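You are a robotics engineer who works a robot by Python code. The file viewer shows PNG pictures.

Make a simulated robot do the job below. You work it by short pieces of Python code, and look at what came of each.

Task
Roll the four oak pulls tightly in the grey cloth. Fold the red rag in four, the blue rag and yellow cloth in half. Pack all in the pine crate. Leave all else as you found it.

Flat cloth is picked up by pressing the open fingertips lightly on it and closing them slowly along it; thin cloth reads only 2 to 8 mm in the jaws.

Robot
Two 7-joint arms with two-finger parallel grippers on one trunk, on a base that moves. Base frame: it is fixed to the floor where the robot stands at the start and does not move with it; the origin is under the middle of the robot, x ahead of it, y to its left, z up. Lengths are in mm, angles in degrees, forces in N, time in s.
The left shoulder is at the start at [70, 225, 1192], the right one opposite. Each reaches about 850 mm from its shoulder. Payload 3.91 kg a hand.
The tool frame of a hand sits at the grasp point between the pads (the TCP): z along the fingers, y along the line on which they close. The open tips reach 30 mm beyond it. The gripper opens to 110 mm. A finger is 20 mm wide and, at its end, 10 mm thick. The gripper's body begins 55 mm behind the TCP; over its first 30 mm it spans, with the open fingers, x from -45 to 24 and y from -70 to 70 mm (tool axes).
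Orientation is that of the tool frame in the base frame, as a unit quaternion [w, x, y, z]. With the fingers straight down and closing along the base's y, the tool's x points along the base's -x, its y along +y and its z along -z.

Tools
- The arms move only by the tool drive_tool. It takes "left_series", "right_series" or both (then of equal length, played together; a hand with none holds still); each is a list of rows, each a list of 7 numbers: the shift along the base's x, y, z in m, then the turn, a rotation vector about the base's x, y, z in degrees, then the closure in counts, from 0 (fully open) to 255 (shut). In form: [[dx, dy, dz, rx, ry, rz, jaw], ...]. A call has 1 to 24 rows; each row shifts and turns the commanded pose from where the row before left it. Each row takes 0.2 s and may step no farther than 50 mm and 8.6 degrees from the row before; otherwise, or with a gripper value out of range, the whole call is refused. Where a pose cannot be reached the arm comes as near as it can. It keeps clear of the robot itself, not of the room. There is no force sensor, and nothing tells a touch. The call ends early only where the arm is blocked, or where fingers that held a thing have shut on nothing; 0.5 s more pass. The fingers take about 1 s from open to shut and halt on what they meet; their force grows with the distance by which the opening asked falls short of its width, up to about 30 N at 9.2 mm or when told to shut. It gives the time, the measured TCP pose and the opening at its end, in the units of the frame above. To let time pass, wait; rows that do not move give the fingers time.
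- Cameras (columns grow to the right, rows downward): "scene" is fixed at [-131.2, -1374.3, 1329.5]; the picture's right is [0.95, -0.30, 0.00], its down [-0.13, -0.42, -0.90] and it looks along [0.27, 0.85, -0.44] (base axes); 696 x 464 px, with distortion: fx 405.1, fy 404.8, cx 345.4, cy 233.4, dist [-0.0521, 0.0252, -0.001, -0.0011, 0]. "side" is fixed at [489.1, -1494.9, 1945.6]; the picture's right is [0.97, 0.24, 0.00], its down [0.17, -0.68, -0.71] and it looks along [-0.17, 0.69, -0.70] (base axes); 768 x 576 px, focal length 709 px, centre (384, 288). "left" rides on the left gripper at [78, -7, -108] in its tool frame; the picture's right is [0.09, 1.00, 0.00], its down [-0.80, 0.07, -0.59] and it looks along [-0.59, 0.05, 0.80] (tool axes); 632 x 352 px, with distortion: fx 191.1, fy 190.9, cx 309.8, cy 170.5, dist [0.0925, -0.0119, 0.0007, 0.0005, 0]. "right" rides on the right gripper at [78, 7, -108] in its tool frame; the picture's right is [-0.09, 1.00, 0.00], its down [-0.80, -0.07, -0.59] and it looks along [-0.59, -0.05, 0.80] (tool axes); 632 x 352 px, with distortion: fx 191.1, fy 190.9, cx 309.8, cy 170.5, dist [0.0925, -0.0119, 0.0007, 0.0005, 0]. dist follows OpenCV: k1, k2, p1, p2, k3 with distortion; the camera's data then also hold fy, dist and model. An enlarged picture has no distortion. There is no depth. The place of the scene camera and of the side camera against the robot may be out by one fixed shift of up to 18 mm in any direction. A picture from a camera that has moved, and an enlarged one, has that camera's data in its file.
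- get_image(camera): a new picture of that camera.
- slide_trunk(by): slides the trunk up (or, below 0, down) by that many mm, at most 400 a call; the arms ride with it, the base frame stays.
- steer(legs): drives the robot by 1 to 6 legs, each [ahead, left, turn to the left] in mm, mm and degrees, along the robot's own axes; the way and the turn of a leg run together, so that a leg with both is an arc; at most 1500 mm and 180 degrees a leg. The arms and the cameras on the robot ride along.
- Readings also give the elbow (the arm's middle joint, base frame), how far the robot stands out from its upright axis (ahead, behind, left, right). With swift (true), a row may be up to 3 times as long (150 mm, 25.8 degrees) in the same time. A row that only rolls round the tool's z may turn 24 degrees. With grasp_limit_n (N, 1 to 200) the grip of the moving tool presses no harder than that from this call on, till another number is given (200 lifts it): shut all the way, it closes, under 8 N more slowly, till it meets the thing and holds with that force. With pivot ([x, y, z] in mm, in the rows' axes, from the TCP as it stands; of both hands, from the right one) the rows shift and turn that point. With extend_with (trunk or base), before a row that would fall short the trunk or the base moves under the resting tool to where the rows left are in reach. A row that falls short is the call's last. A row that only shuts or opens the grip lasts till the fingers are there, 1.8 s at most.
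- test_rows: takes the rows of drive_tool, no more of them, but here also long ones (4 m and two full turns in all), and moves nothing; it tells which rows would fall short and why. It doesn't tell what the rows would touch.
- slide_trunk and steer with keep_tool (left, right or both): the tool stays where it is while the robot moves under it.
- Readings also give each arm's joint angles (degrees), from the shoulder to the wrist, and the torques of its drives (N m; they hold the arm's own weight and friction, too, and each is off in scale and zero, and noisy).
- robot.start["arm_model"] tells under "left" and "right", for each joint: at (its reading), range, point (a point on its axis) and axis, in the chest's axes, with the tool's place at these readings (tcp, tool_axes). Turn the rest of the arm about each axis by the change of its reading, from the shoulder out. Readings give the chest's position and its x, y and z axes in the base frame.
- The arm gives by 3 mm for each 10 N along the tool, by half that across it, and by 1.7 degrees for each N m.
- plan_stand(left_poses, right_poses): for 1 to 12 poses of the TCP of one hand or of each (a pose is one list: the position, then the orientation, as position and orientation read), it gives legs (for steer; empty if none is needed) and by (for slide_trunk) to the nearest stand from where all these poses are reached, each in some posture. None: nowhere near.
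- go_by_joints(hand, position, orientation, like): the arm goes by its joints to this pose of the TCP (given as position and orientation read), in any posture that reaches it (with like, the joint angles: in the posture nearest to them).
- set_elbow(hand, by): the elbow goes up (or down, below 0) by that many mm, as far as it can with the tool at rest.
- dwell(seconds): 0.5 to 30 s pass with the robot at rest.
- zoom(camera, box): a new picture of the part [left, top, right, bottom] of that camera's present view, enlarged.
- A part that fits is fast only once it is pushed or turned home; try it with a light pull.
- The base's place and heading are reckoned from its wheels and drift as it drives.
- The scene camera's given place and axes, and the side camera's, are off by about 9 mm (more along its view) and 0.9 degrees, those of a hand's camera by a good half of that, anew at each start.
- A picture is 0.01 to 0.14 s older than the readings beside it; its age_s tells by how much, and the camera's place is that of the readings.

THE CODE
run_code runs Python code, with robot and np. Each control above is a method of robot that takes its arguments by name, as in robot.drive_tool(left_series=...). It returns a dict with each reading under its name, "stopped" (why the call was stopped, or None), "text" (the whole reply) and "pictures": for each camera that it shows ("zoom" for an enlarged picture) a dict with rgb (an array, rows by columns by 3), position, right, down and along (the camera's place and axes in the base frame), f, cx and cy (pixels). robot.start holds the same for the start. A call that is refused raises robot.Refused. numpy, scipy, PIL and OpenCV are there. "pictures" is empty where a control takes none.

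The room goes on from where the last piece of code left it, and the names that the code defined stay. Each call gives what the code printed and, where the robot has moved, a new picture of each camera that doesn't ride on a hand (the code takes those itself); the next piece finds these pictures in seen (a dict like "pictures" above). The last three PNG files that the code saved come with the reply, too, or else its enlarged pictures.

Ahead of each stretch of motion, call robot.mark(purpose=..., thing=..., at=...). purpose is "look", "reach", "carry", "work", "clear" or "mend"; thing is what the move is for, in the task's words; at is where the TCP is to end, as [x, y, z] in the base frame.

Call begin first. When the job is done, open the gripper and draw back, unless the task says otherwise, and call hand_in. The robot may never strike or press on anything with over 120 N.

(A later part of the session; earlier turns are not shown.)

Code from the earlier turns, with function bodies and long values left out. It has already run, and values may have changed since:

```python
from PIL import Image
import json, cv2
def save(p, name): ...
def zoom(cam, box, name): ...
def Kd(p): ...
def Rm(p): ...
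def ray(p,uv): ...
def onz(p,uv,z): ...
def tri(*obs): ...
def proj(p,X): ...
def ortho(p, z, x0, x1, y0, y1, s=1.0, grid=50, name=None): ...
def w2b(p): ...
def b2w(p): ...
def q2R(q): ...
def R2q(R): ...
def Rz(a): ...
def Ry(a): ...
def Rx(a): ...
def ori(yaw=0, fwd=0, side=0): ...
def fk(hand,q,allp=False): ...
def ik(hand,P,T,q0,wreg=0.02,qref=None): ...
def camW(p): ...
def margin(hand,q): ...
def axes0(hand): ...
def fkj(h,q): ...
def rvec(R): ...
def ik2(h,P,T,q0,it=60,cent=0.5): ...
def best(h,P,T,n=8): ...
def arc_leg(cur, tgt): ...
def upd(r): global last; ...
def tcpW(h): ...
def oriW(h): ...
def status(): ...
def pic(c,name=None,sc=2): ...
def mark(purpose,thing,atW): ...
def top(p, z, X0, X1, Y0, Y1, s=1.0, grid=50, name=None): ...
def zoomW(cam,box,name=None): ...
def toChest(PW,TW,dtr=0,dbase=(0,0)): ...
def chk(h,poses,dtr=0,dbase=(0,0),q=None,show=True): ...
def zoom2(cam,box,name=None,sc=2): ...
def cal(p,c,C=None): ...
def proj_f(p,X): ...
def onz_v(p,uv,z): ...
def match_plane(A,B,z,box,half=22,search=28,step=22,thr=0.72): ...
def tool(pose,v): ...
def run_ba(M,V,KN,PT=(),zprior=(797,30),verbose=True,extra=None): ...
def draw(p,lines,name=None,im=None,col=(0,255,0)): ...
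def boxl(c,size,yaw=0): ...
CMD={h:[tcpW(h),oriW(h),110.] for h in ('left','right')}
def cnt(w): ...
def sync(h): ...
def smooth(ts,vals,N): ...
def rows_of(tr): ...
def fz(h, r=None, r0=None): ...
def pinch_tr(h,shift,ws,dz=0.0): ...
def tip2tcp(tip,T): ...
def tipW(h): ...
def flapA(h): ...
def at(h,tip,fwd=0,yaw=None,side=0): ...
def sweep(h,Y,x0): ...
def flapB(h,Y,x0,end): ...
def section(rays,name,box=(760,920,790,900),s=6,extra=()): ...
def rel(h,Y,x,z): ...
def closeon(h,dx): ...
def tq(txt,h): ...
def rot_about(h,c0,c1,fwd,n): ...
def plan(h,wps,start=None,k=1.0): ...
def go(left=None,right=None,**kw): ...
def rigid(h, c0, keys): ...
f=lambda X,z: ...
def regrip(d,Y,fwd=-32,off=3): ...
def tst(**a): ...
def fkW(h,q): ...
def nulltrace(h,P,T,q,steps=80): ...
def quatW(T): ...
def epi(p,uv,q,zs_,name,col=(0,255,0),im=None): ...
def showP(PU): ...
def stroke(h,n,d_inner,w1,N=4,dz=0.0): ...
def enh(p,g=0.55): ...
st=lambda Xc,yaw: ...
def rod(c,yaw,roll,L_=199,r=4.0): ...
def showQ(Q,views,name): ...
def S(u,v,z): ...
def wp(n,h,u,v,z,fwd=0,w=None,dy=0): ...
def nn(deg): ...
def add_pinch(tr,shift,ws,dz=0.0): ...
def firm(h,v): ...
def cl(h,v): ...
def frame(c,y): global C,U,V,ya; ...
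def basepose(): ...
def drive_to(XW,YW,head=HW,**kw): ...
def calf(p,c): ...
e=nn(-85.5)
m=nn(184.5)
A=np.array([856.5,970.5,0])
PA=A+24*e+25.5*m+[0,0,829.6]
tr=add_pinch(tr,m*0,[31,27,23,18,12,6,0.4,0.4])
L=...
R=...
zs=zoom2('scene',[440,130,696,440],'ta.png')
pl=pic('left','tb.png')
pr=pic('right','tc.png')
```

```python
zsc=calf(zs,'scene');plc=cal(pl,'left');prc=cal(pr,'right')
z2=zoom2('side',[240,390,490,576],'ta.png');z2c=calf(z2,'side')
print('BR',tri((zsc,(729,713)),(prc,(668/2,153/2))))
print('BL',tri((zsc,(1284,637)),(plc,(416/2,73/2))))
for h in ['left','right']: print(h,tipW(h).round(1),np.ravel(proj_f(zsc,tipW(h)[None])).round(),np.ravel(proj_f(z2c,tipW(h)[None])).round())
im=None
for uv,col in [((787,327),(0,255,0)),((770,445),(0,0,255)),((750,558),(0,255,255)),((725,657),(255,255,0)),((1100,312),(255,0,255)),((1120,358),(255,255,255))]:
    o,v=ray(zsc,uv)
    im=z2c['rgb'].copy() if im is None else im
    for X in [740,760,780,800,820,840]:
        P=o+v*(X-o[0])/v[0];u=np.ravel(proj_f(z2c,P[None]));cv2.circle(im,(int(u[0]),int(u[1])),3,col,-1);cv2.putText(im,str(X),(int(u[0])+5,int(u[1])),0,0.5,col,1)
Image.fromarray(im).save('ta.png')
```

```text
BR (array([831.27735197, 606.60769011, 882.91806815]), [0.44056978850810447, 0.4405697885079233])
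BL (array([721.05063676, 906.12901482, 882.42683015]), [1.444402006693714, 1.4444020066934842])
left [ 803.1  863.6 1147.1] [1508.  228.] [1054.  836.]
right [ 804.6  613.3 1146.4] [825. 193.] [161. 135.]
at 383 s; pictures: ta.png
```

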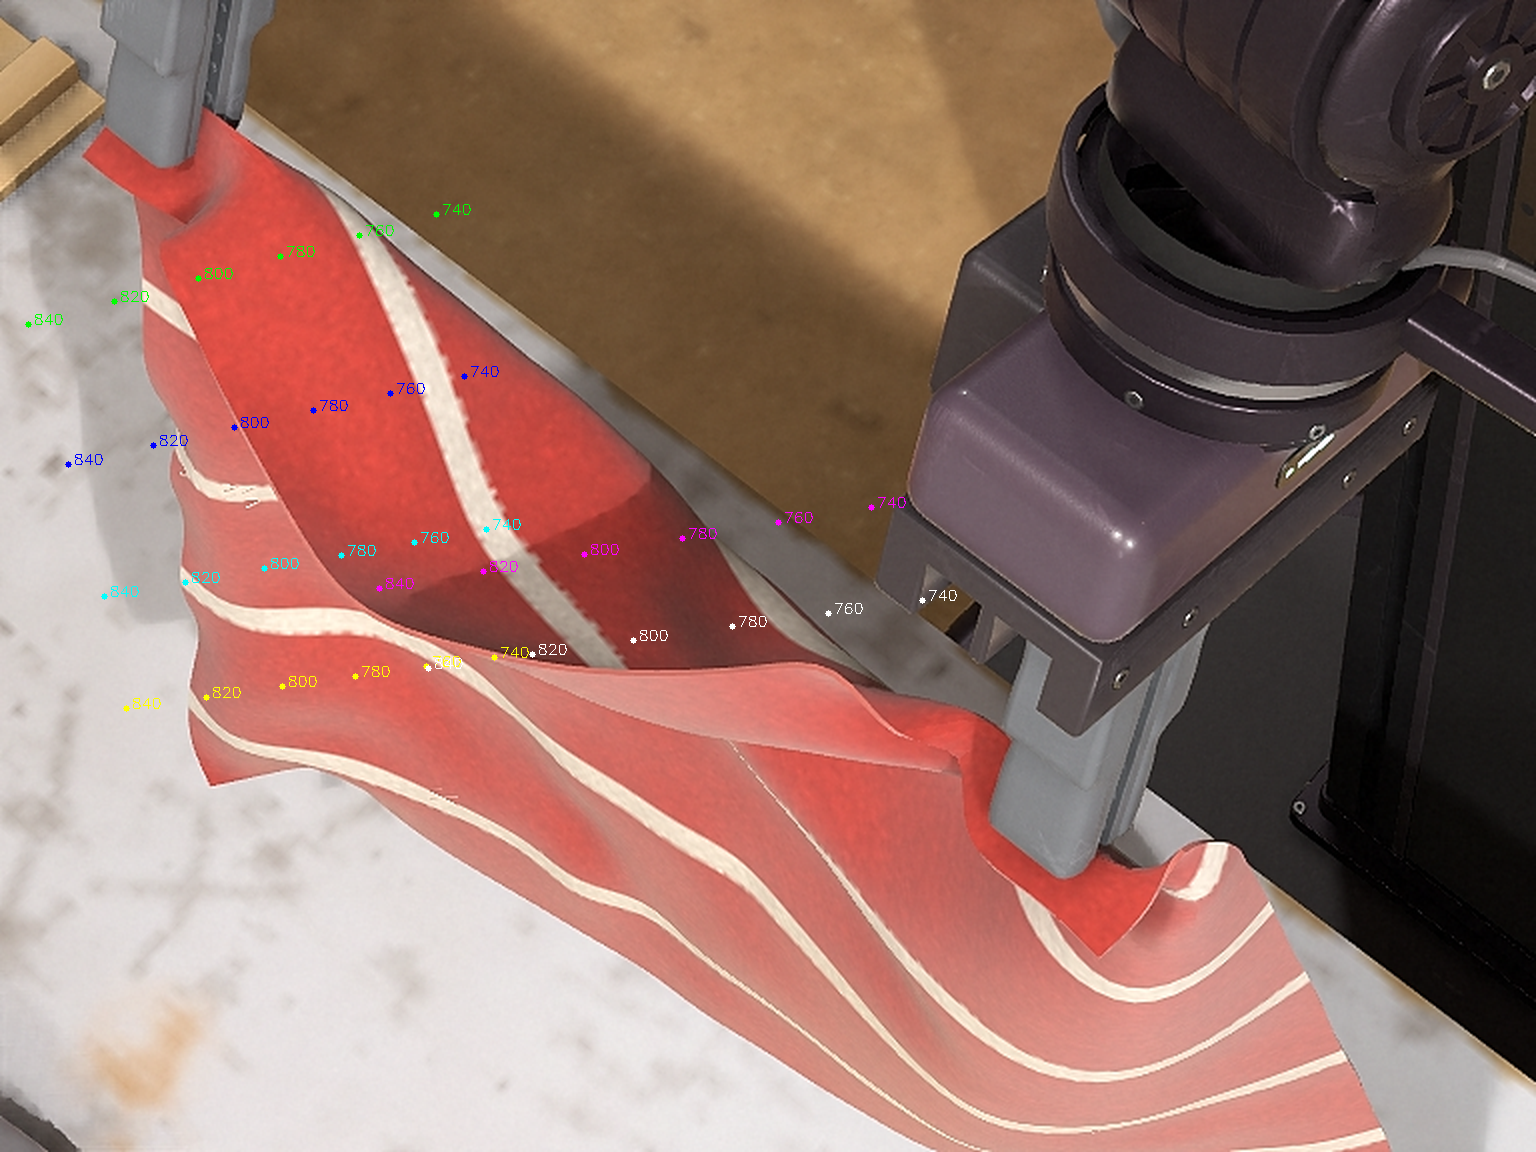

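```python
def tp(n,h,x,y,z,fwd=0,w=None,yaw=None,side=0):
    P,T=at(h,np.array([x,y,z],float),fwd,yaw,side);return (n,P,T,w)
L=[tp(3,'left',835,873,1135,12),tp(4,'left',868,878,1092,4)]
R=[tp(3,'right',835,596,1135,12),tp(4,'right',868,584,1092,4)]
print(tst(left=L,right=R))
mark('work','red rag',L[-1][1])
r=go(left=L,right=R)
zs=zoom2('scene',[440,170,696,450],'ta.png')
pl=pic('left','tb.png');pr=pic('right','tc.png')
```

```text
every row is in reach
left t 384.5 [ 864.7  874.4 1122.4] off [-1.2 -3.6  0.5] rot [-0.3 -0.2 -0.1] w 2.4 q [125, 33, -120, 118, -67, 17, 82] tq [13.68, 0.04, 6.85, -3.66, -1.44, -0.12, -0.02]
right t 384.5 [ 865.6  582.9 1122.1] off [-0.3 -1.1  0.2] rot [ 0.2 -0.4  0.1] w 2.4 q [126, 42, -122, 120, -70, 15, 75] tq [17.65, -0.85, 5.67, -4.4, -1.39, -0.48, 0.01]
at 388 s; pictures: scene, side, ta.png, tb.png, tc.png
```

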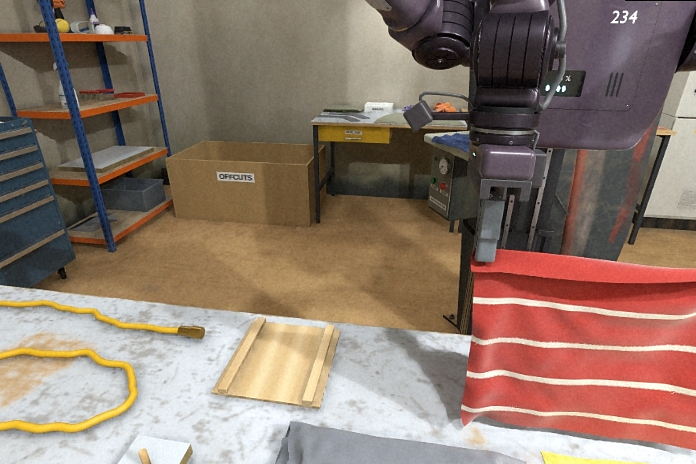

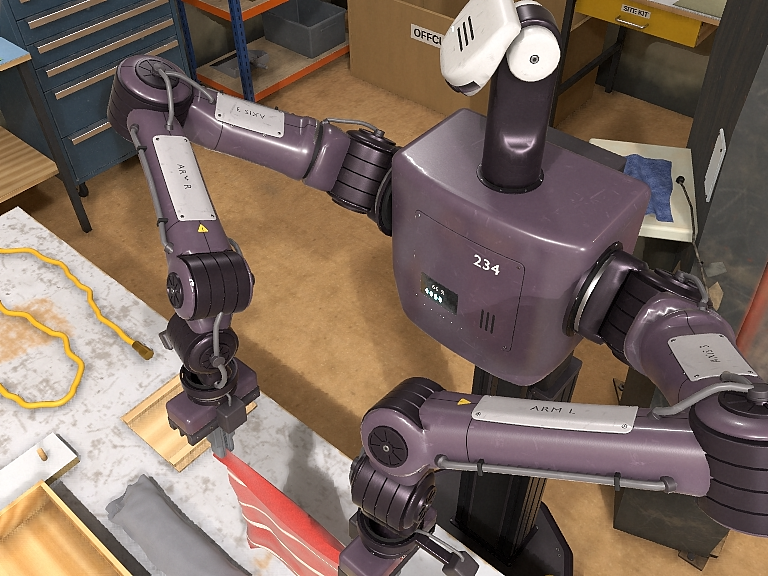

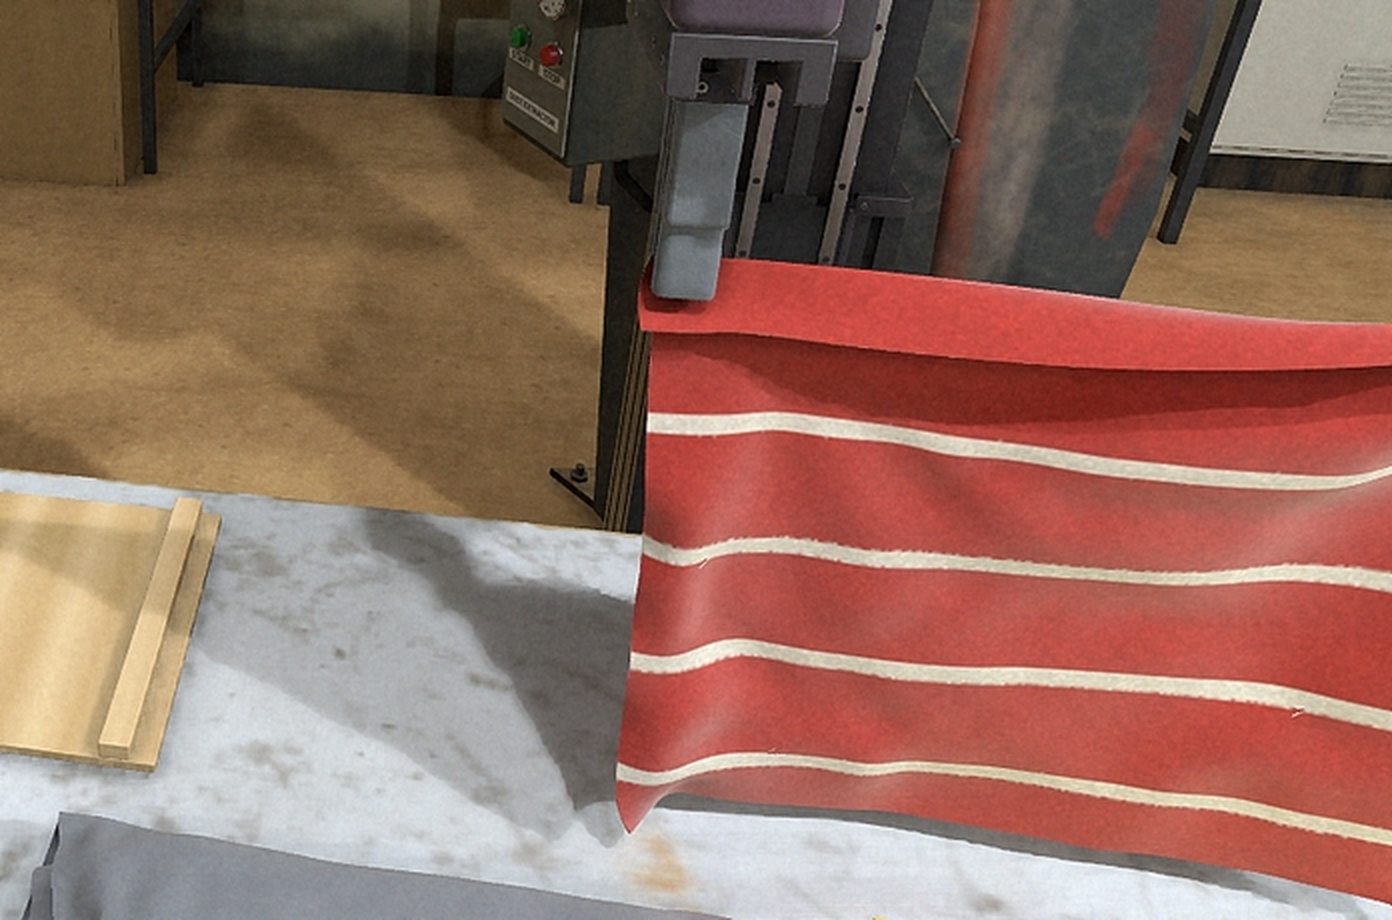

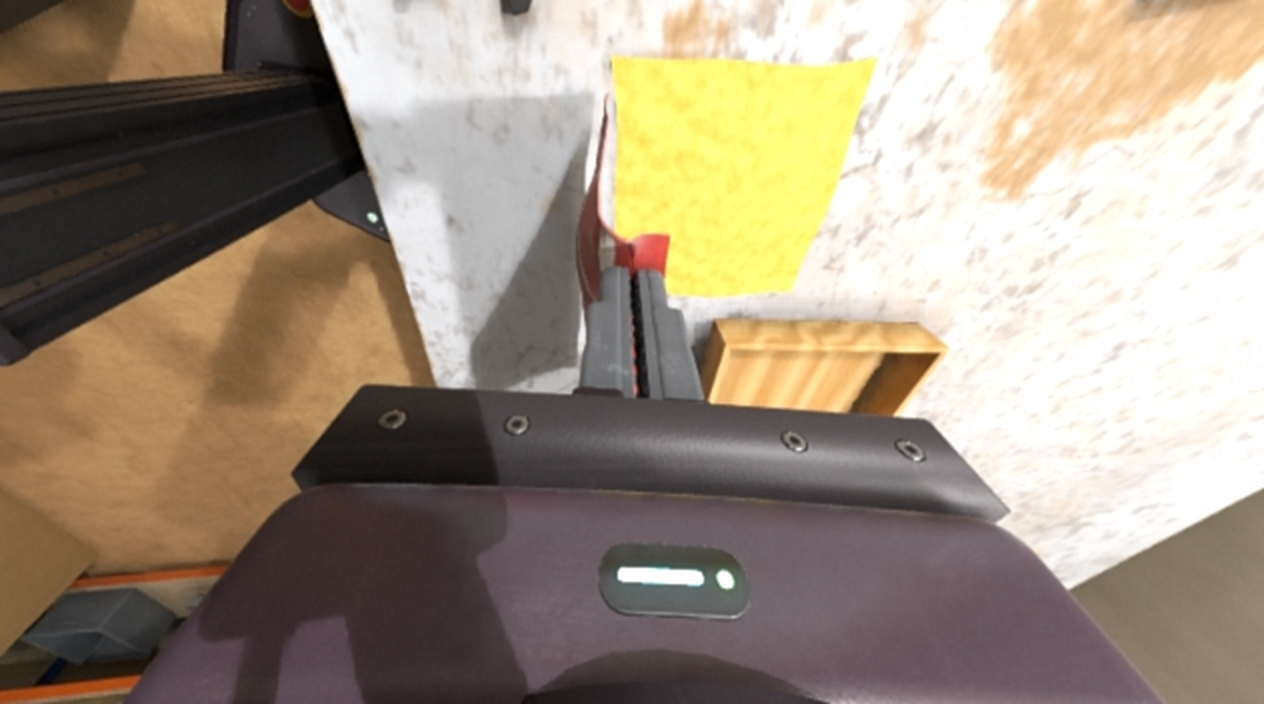

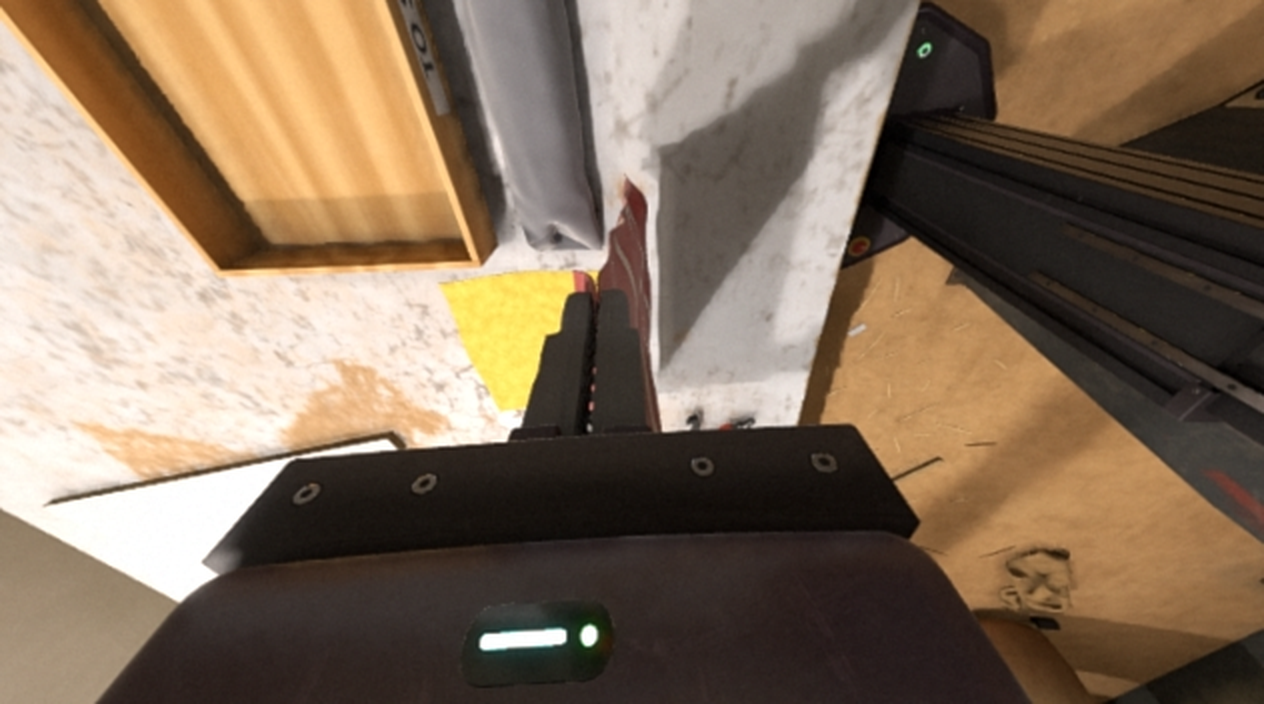

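```python
pts=[(1,858,1078,3),(2,822,1050,0),(2,778,1014,-5),(2,728,968,-11),(2,684,922,-16)]
L=[tp(n,'left',x,874,z,f) for n,x,z,f in pts];R=[tp(n,'right',x,586,z,f) for n,x,z,f in pts]
print(tst(left=L,right=R))
mark('work','red rag',L[-1][1])
r=go(left=L,right=R)
zs=zoom2('scene',[440,260,696,464],'ta.png')
pl=pic('left','tb.png');pr=pic('right','tc.png')
```

```text
every row is in reach
left t 390.7 [690.1 871.9 951.8] off [-2.2 -2.1  1. ] rot [ 0.1 -0.2  0.1] w 2.4 q [100, 29, -129, 126, -56, 3, 91] tq [13.19, 0.34, 6.86, 1.17, -0.38, 0.26, 0.04]
right t 390.7 [692.9 585.5 950.8] off [ 0.6 -0.5 -0. ] rot [ 0.1 -0.5 -0.2] w 2.4 q [96, 42, -127, 128, -63, 0, 81] tq [15.63, -0.01, 5.18, 2.6, -0.44, 0.39, 0.03]
at 391 s; pictures: scene, side, ta.png, tb.png, tc.png
```

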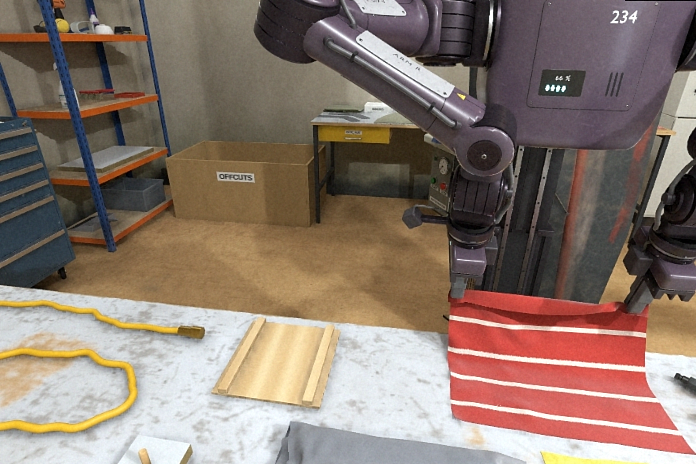

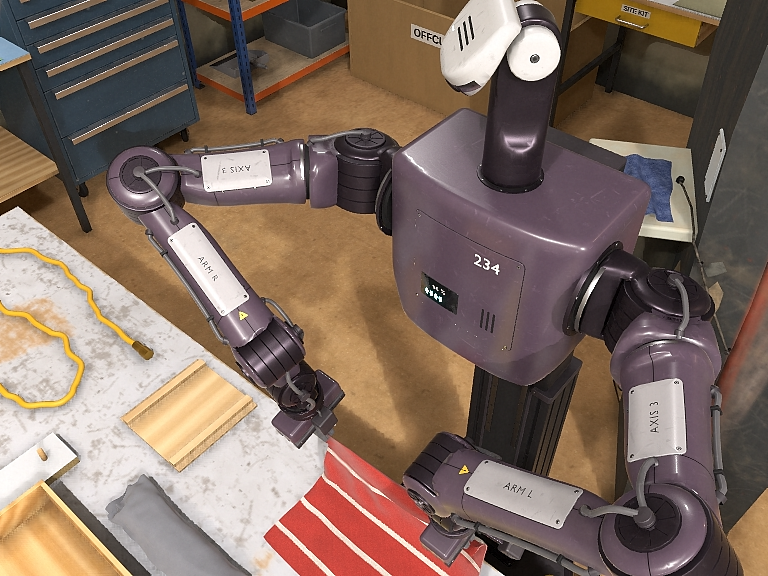

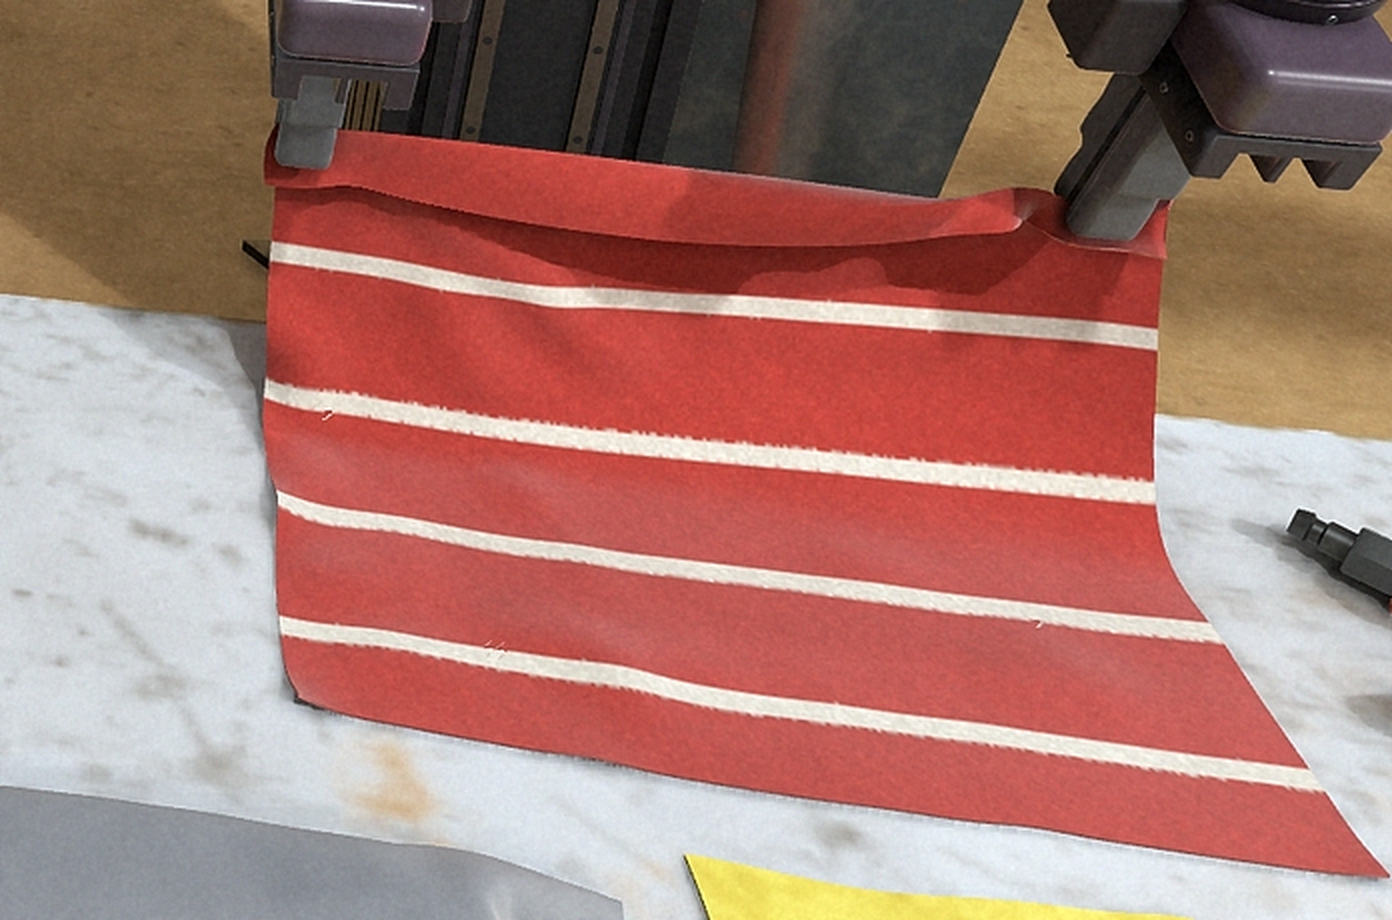

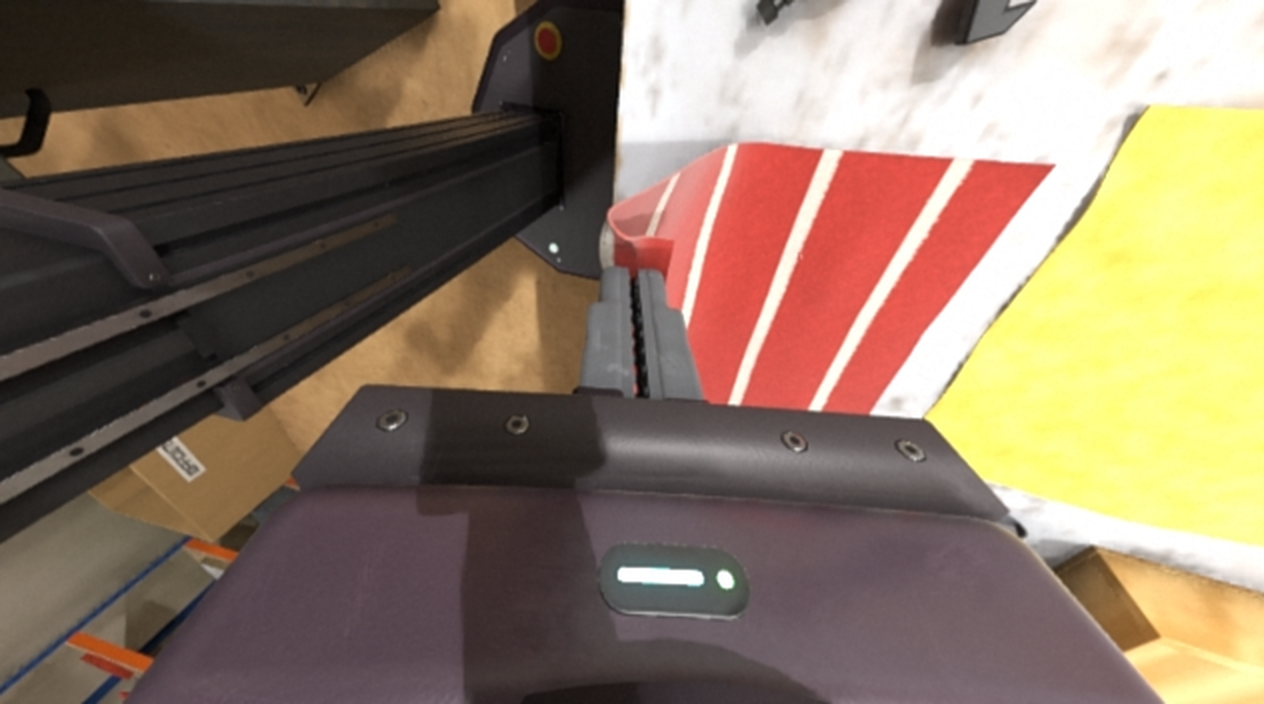

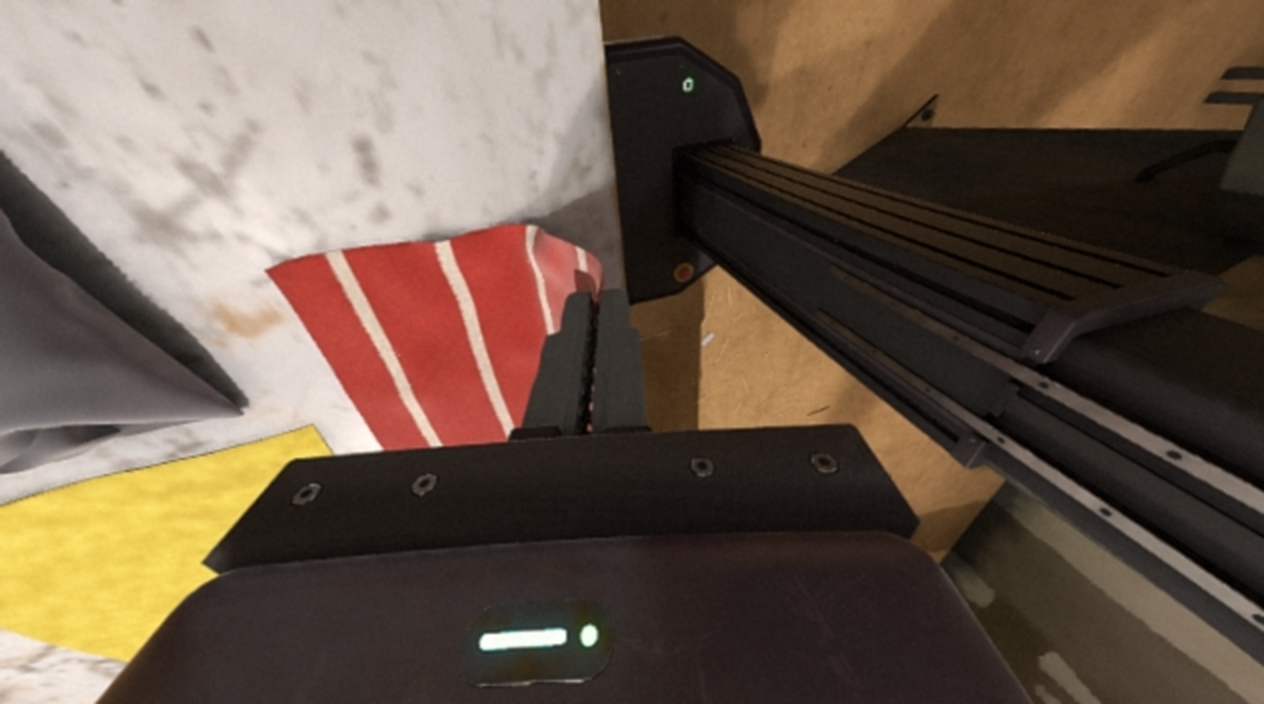

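```python
zsc=calf(zs,'scene');plc=cal(pl,'left');prc=cal(pr,'right')
print('BL',onz(plc,(1054/2,165/2),801.8).round(1),onz(zsc,(1389,878),801.8).round(1))
print('BR',onz(prc,(265/2,270/2),801.8).round(1),onz(zsc,(298,697),805).round(1),tri((prc,(265/2,270/2)),(zsc,(298,697))))
a=top(zsc,802,660,900,550,930,s=3.4,grid=20,name='ta.png')
for uv in [(962,160),(832,151)]: print(onz(plc,(uv[0]/2,uv[1]/2),801.8).round(1))
for uv in [(334,252),(442,241)]: print(onz(prc,(uv[0]/2,uv[1]/2),801.8).round(1))
```

```text
BL [855.4 914.5 801.8] [853.1 913.2 801.8]
BR [849.5 588.2 801.8] [846.6 585.4 805. ] (array([847.14196439, 586.03169566, 805.92411947]), [0.7612980284626526, 0.7612980284626951])
[819.7 913.2 801.8]
[761.  911.5 801.8]
[814.1 583.7 801.8]
[757.  586.5 801.8]
at 391 s; pictures: ta.png
```

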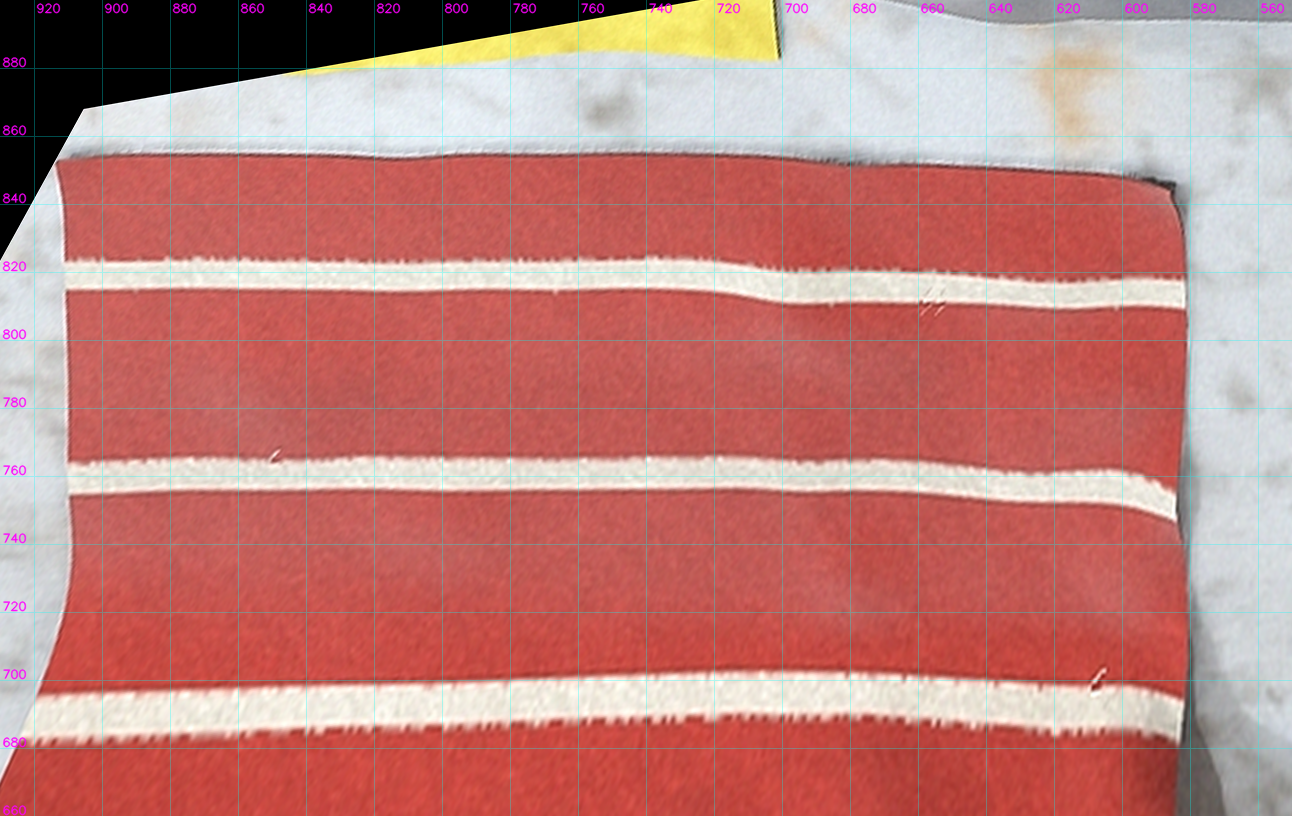

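```python
pts=[(1,706,916,-15,0.2),(1,740,898,-13,0.5),(1,772,872,-9,0.8),(1,795,842,-5,1),(1,805,818,-2,1),(1,808,806,0,1)]
L=[tp(n,'left',x+3.5*k,874+11*k,z,f,yaw=-90-1*k) for n,x,z,f,k in pts];R=[tp(n,'right',x-3.5*k,586+11*k,z,f,yaw=90-1*k) for n,x,z,f,k in pts]
print(tst(left=L,right=R))
mark('work','red rag',L[-1][1])
r=go(left=L,right=R)
zs=zoom2('scene',[440,330,696,464],'ta.png')
zl=zoom2('left',[130,40,480,220],'tb.png');zr=zoom2('right',[130,40,480,220],'tc.png')
```

```text
every row is in reach
left t 392.6 [809.5 883.3 836.6] off [-2.  -1.7  0.6] rot [-0.  0.  0.] w 2.4 q [80, 29, -124, 100, -52, -16, 67] tq [15.26, 1.28, 7.07, 1.4, -0.32, -0.12, 0.1]
right t 392.6 [805.  596.6 835.9] off [ 0.5 -0.4 -0.1] rot [0.1 0.1 0. ] w 2.4 q [79, 35, -124, 102, -52, -17, 66] tq [19.28, 1.06, 5.49, 2.56, -0.57, -0.01, 0.02]
at 393 s; pictures: scene, side, ta.png, tb.png, tc.png
```

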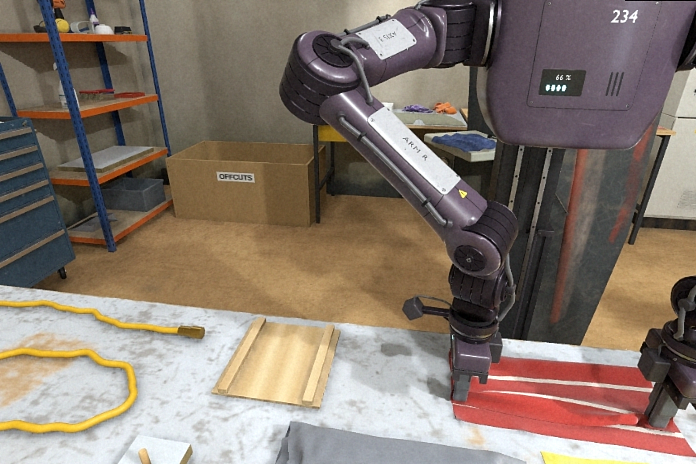

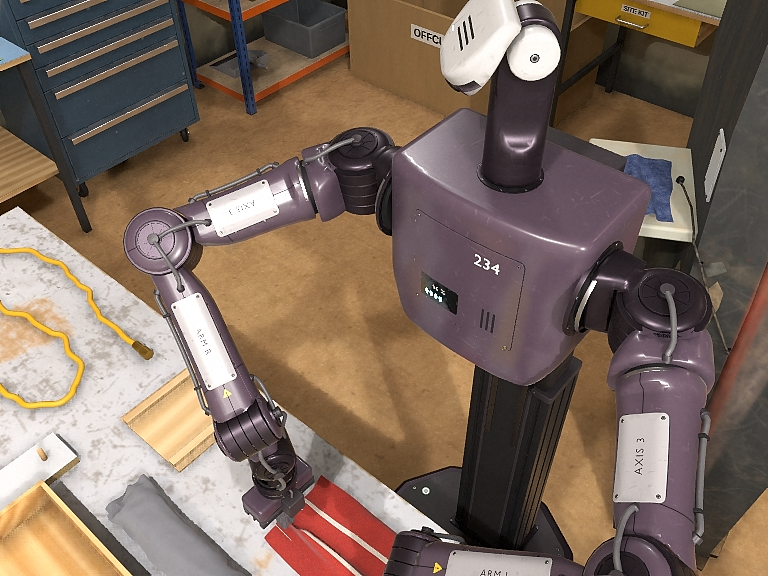

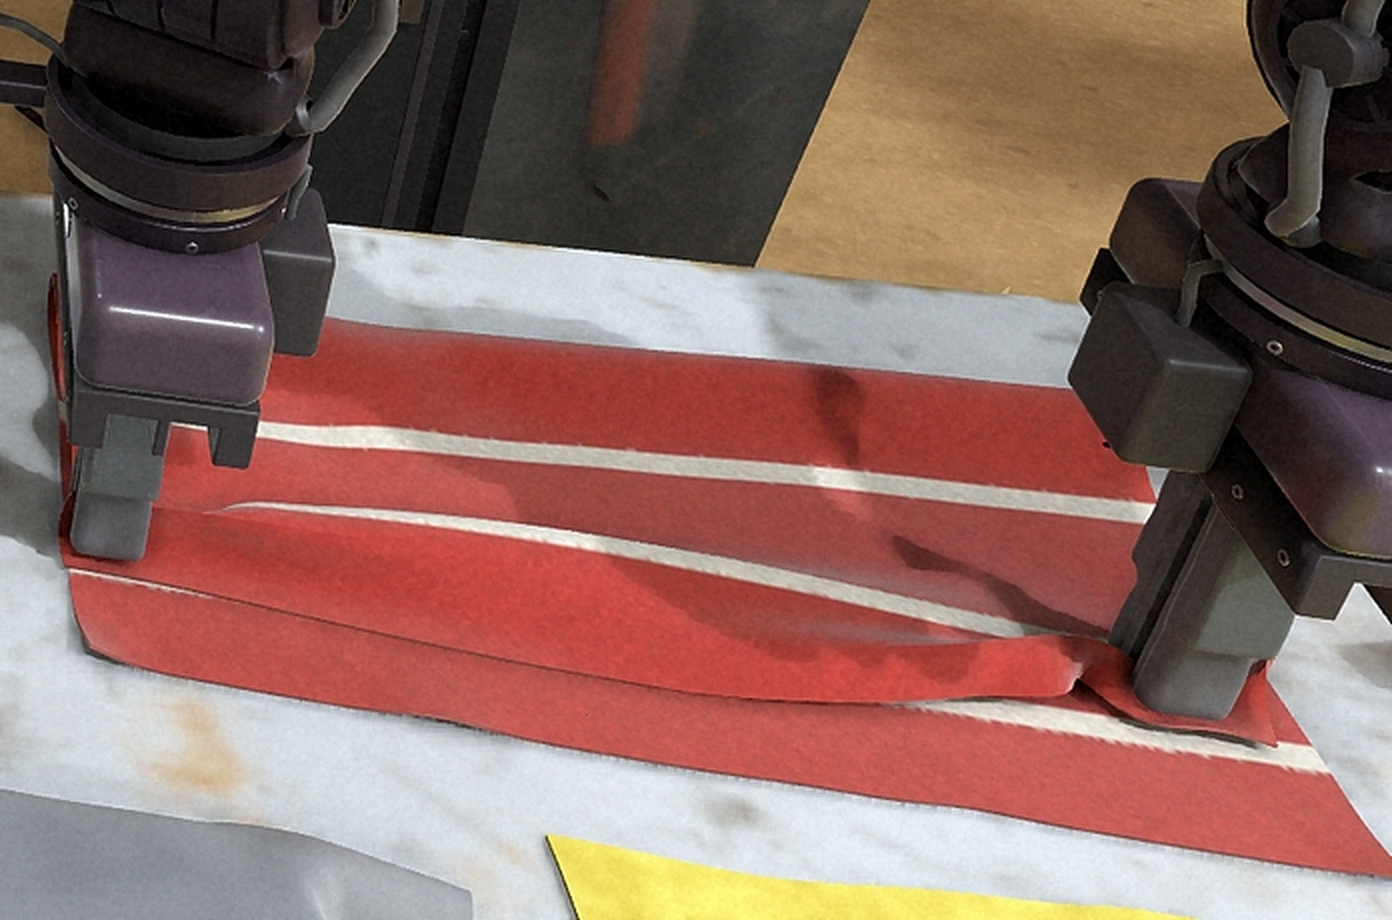

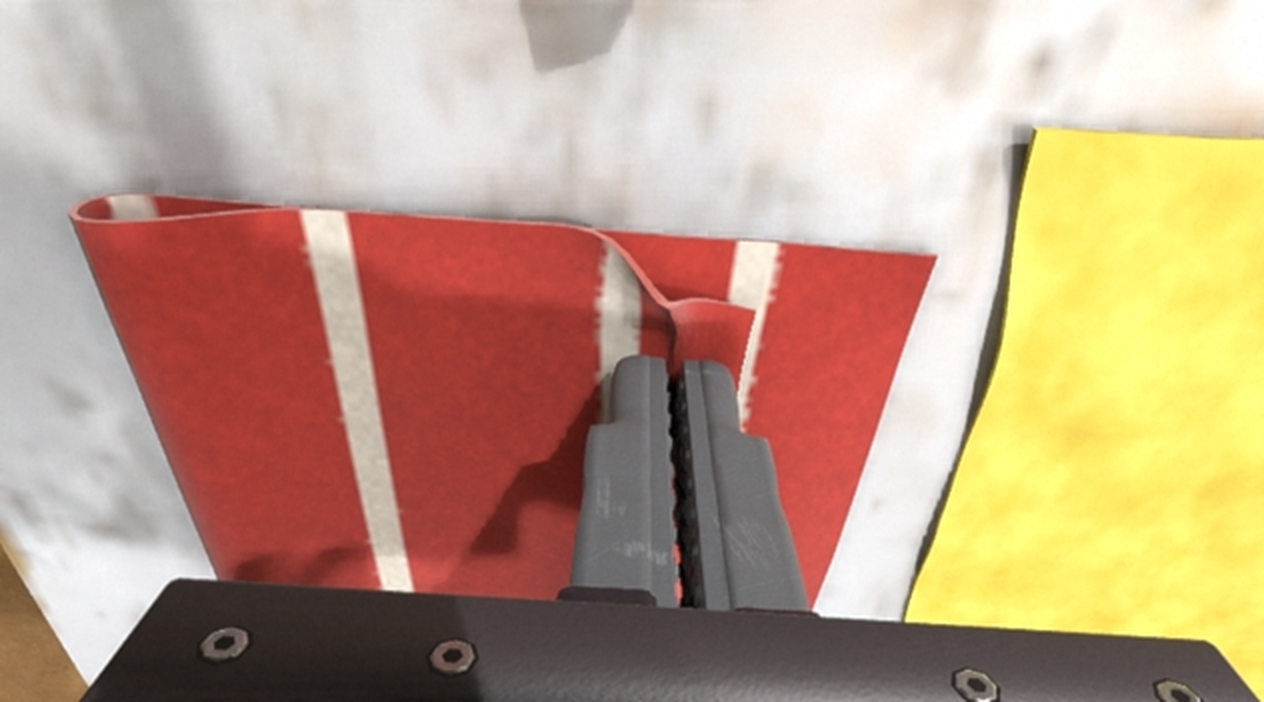

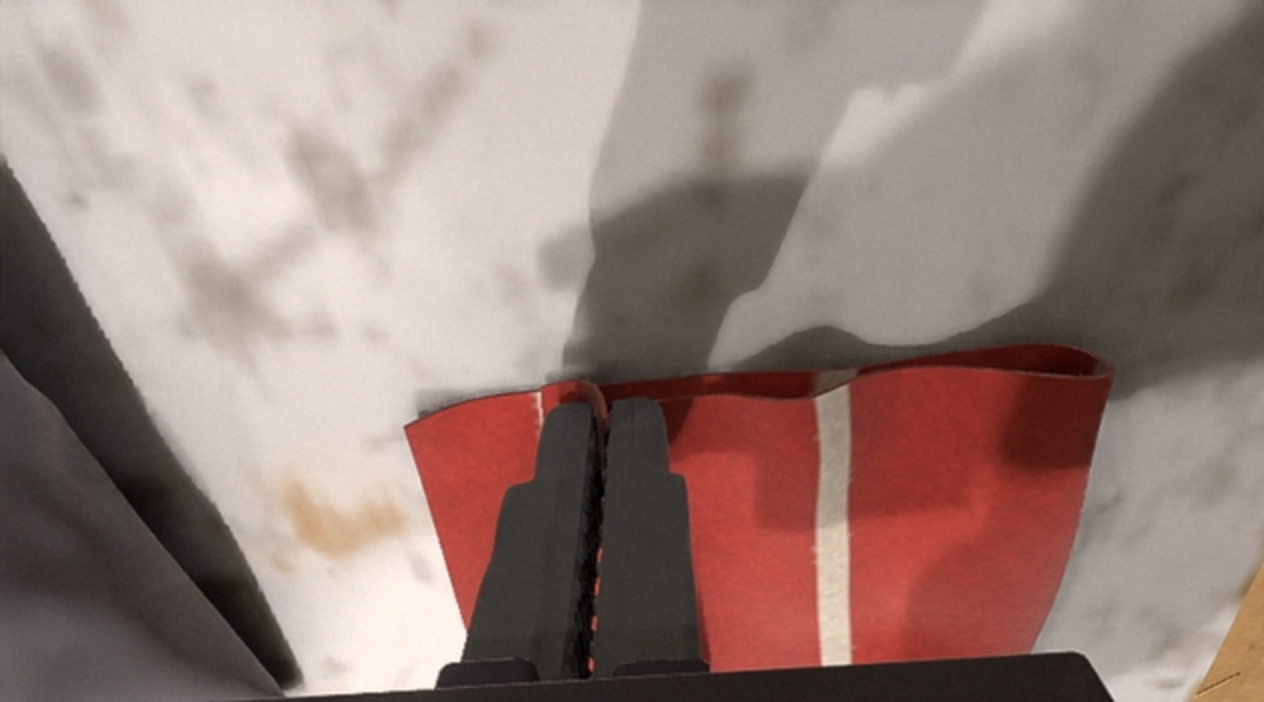

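```python
zlc=cal(zl,'left');zrc=cal(zr,'right')
for nm,uv,z in [('L stripe2',(325,211),803.2),('L stripe1',(620,250),805),('L fold',(70,212),807),('L bot corner',(936,256),801.8)]: print(nm,onz(zlc,uv,z).round(1))
for nm,uv,z in [('R stripe2',(832,394),806),('R fold',(1114,370),807),('R bot corner',(405,426),806)]: print(nm,onz(zrc,uv,z).round(1))
```

```text
L stripe2 [743.5 916.1 803.2]
L stripe1 [798.6 913.4 805. ]
L fold [698.9 913.7 807. ]
L bot corner [860.3 915.6 801.8]
R stripe2 [756.7 590.2 806. ]
R fold [699.8 590.  807. ]
R bot corner [847.6 588.7 806. ]
at 393 s; pictures: none, as the robot has not moved
```

```python
L=[tp(2,'left',824,885,805,0,yaw=-91),tp(1,'left',824,885,803,0,yaw=-91),tp(1,'left',828,885,803,0,w=11,yaw=-91),tp(1,'left',833,885,803,0,w=21,yaw=-91),tp(1,'left',838,885,803,0,w=31,yaw=-91),tp(1,'left',840,885,803,0,w=35,yaw=-91),tp(2,'left',838,885,845,0,w=37,yaw=-88)]
R=[tp(2,'right',799,596,805,0,yaw=89),tp(1,'right',799,596,803,0,yaw=89),tp(1,'right',804,596,803,0,w=13,yaw=89),tp(1,'right',810,596,803,0,w=25,yaw=89),tp(1,'right',816,596,803,0,w=37,yaw=89),tp(1,'right',819,596,803,0,w=43,yaw=89),tp(2,'right',819,596,845,0,w=43,yaw=89)]
mark('clear','red rag',L[-1][1])
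r=go(left=L,right=R)
zs=zoom2('scene',[440,330,696,464],'ta.png')
zl=zoom2('left',[130,40,480,220],'tb.png');zr=zoom2('right',[130,40,480,220],'tc.png')
```

```text
left t 395.5 [837.4 882.4 876.2] off [-0.6 -2.6  1.2] rot [ 0.1  0.2 -0.3] w 35.2 q [85, 30, -122, 101, -57, -11, 71] tq [15.76, 0.19, 8.43, 1.22, -0.1, 0.01, -0.08]
right t 395.5 [818.8 595.1 874.6] off [-0.2 -0.9 -0.4] rot [-0.1 -0.   0. ] w 43.2 q [83, 37, -121, 106, -57, -14, 67] tq [18.98, 0.92, 6.3, 2.91, 0.04, -0.01, -0.05]
at 396 s; pictures: scene, side, ta.png, tb.png, tc.png
```

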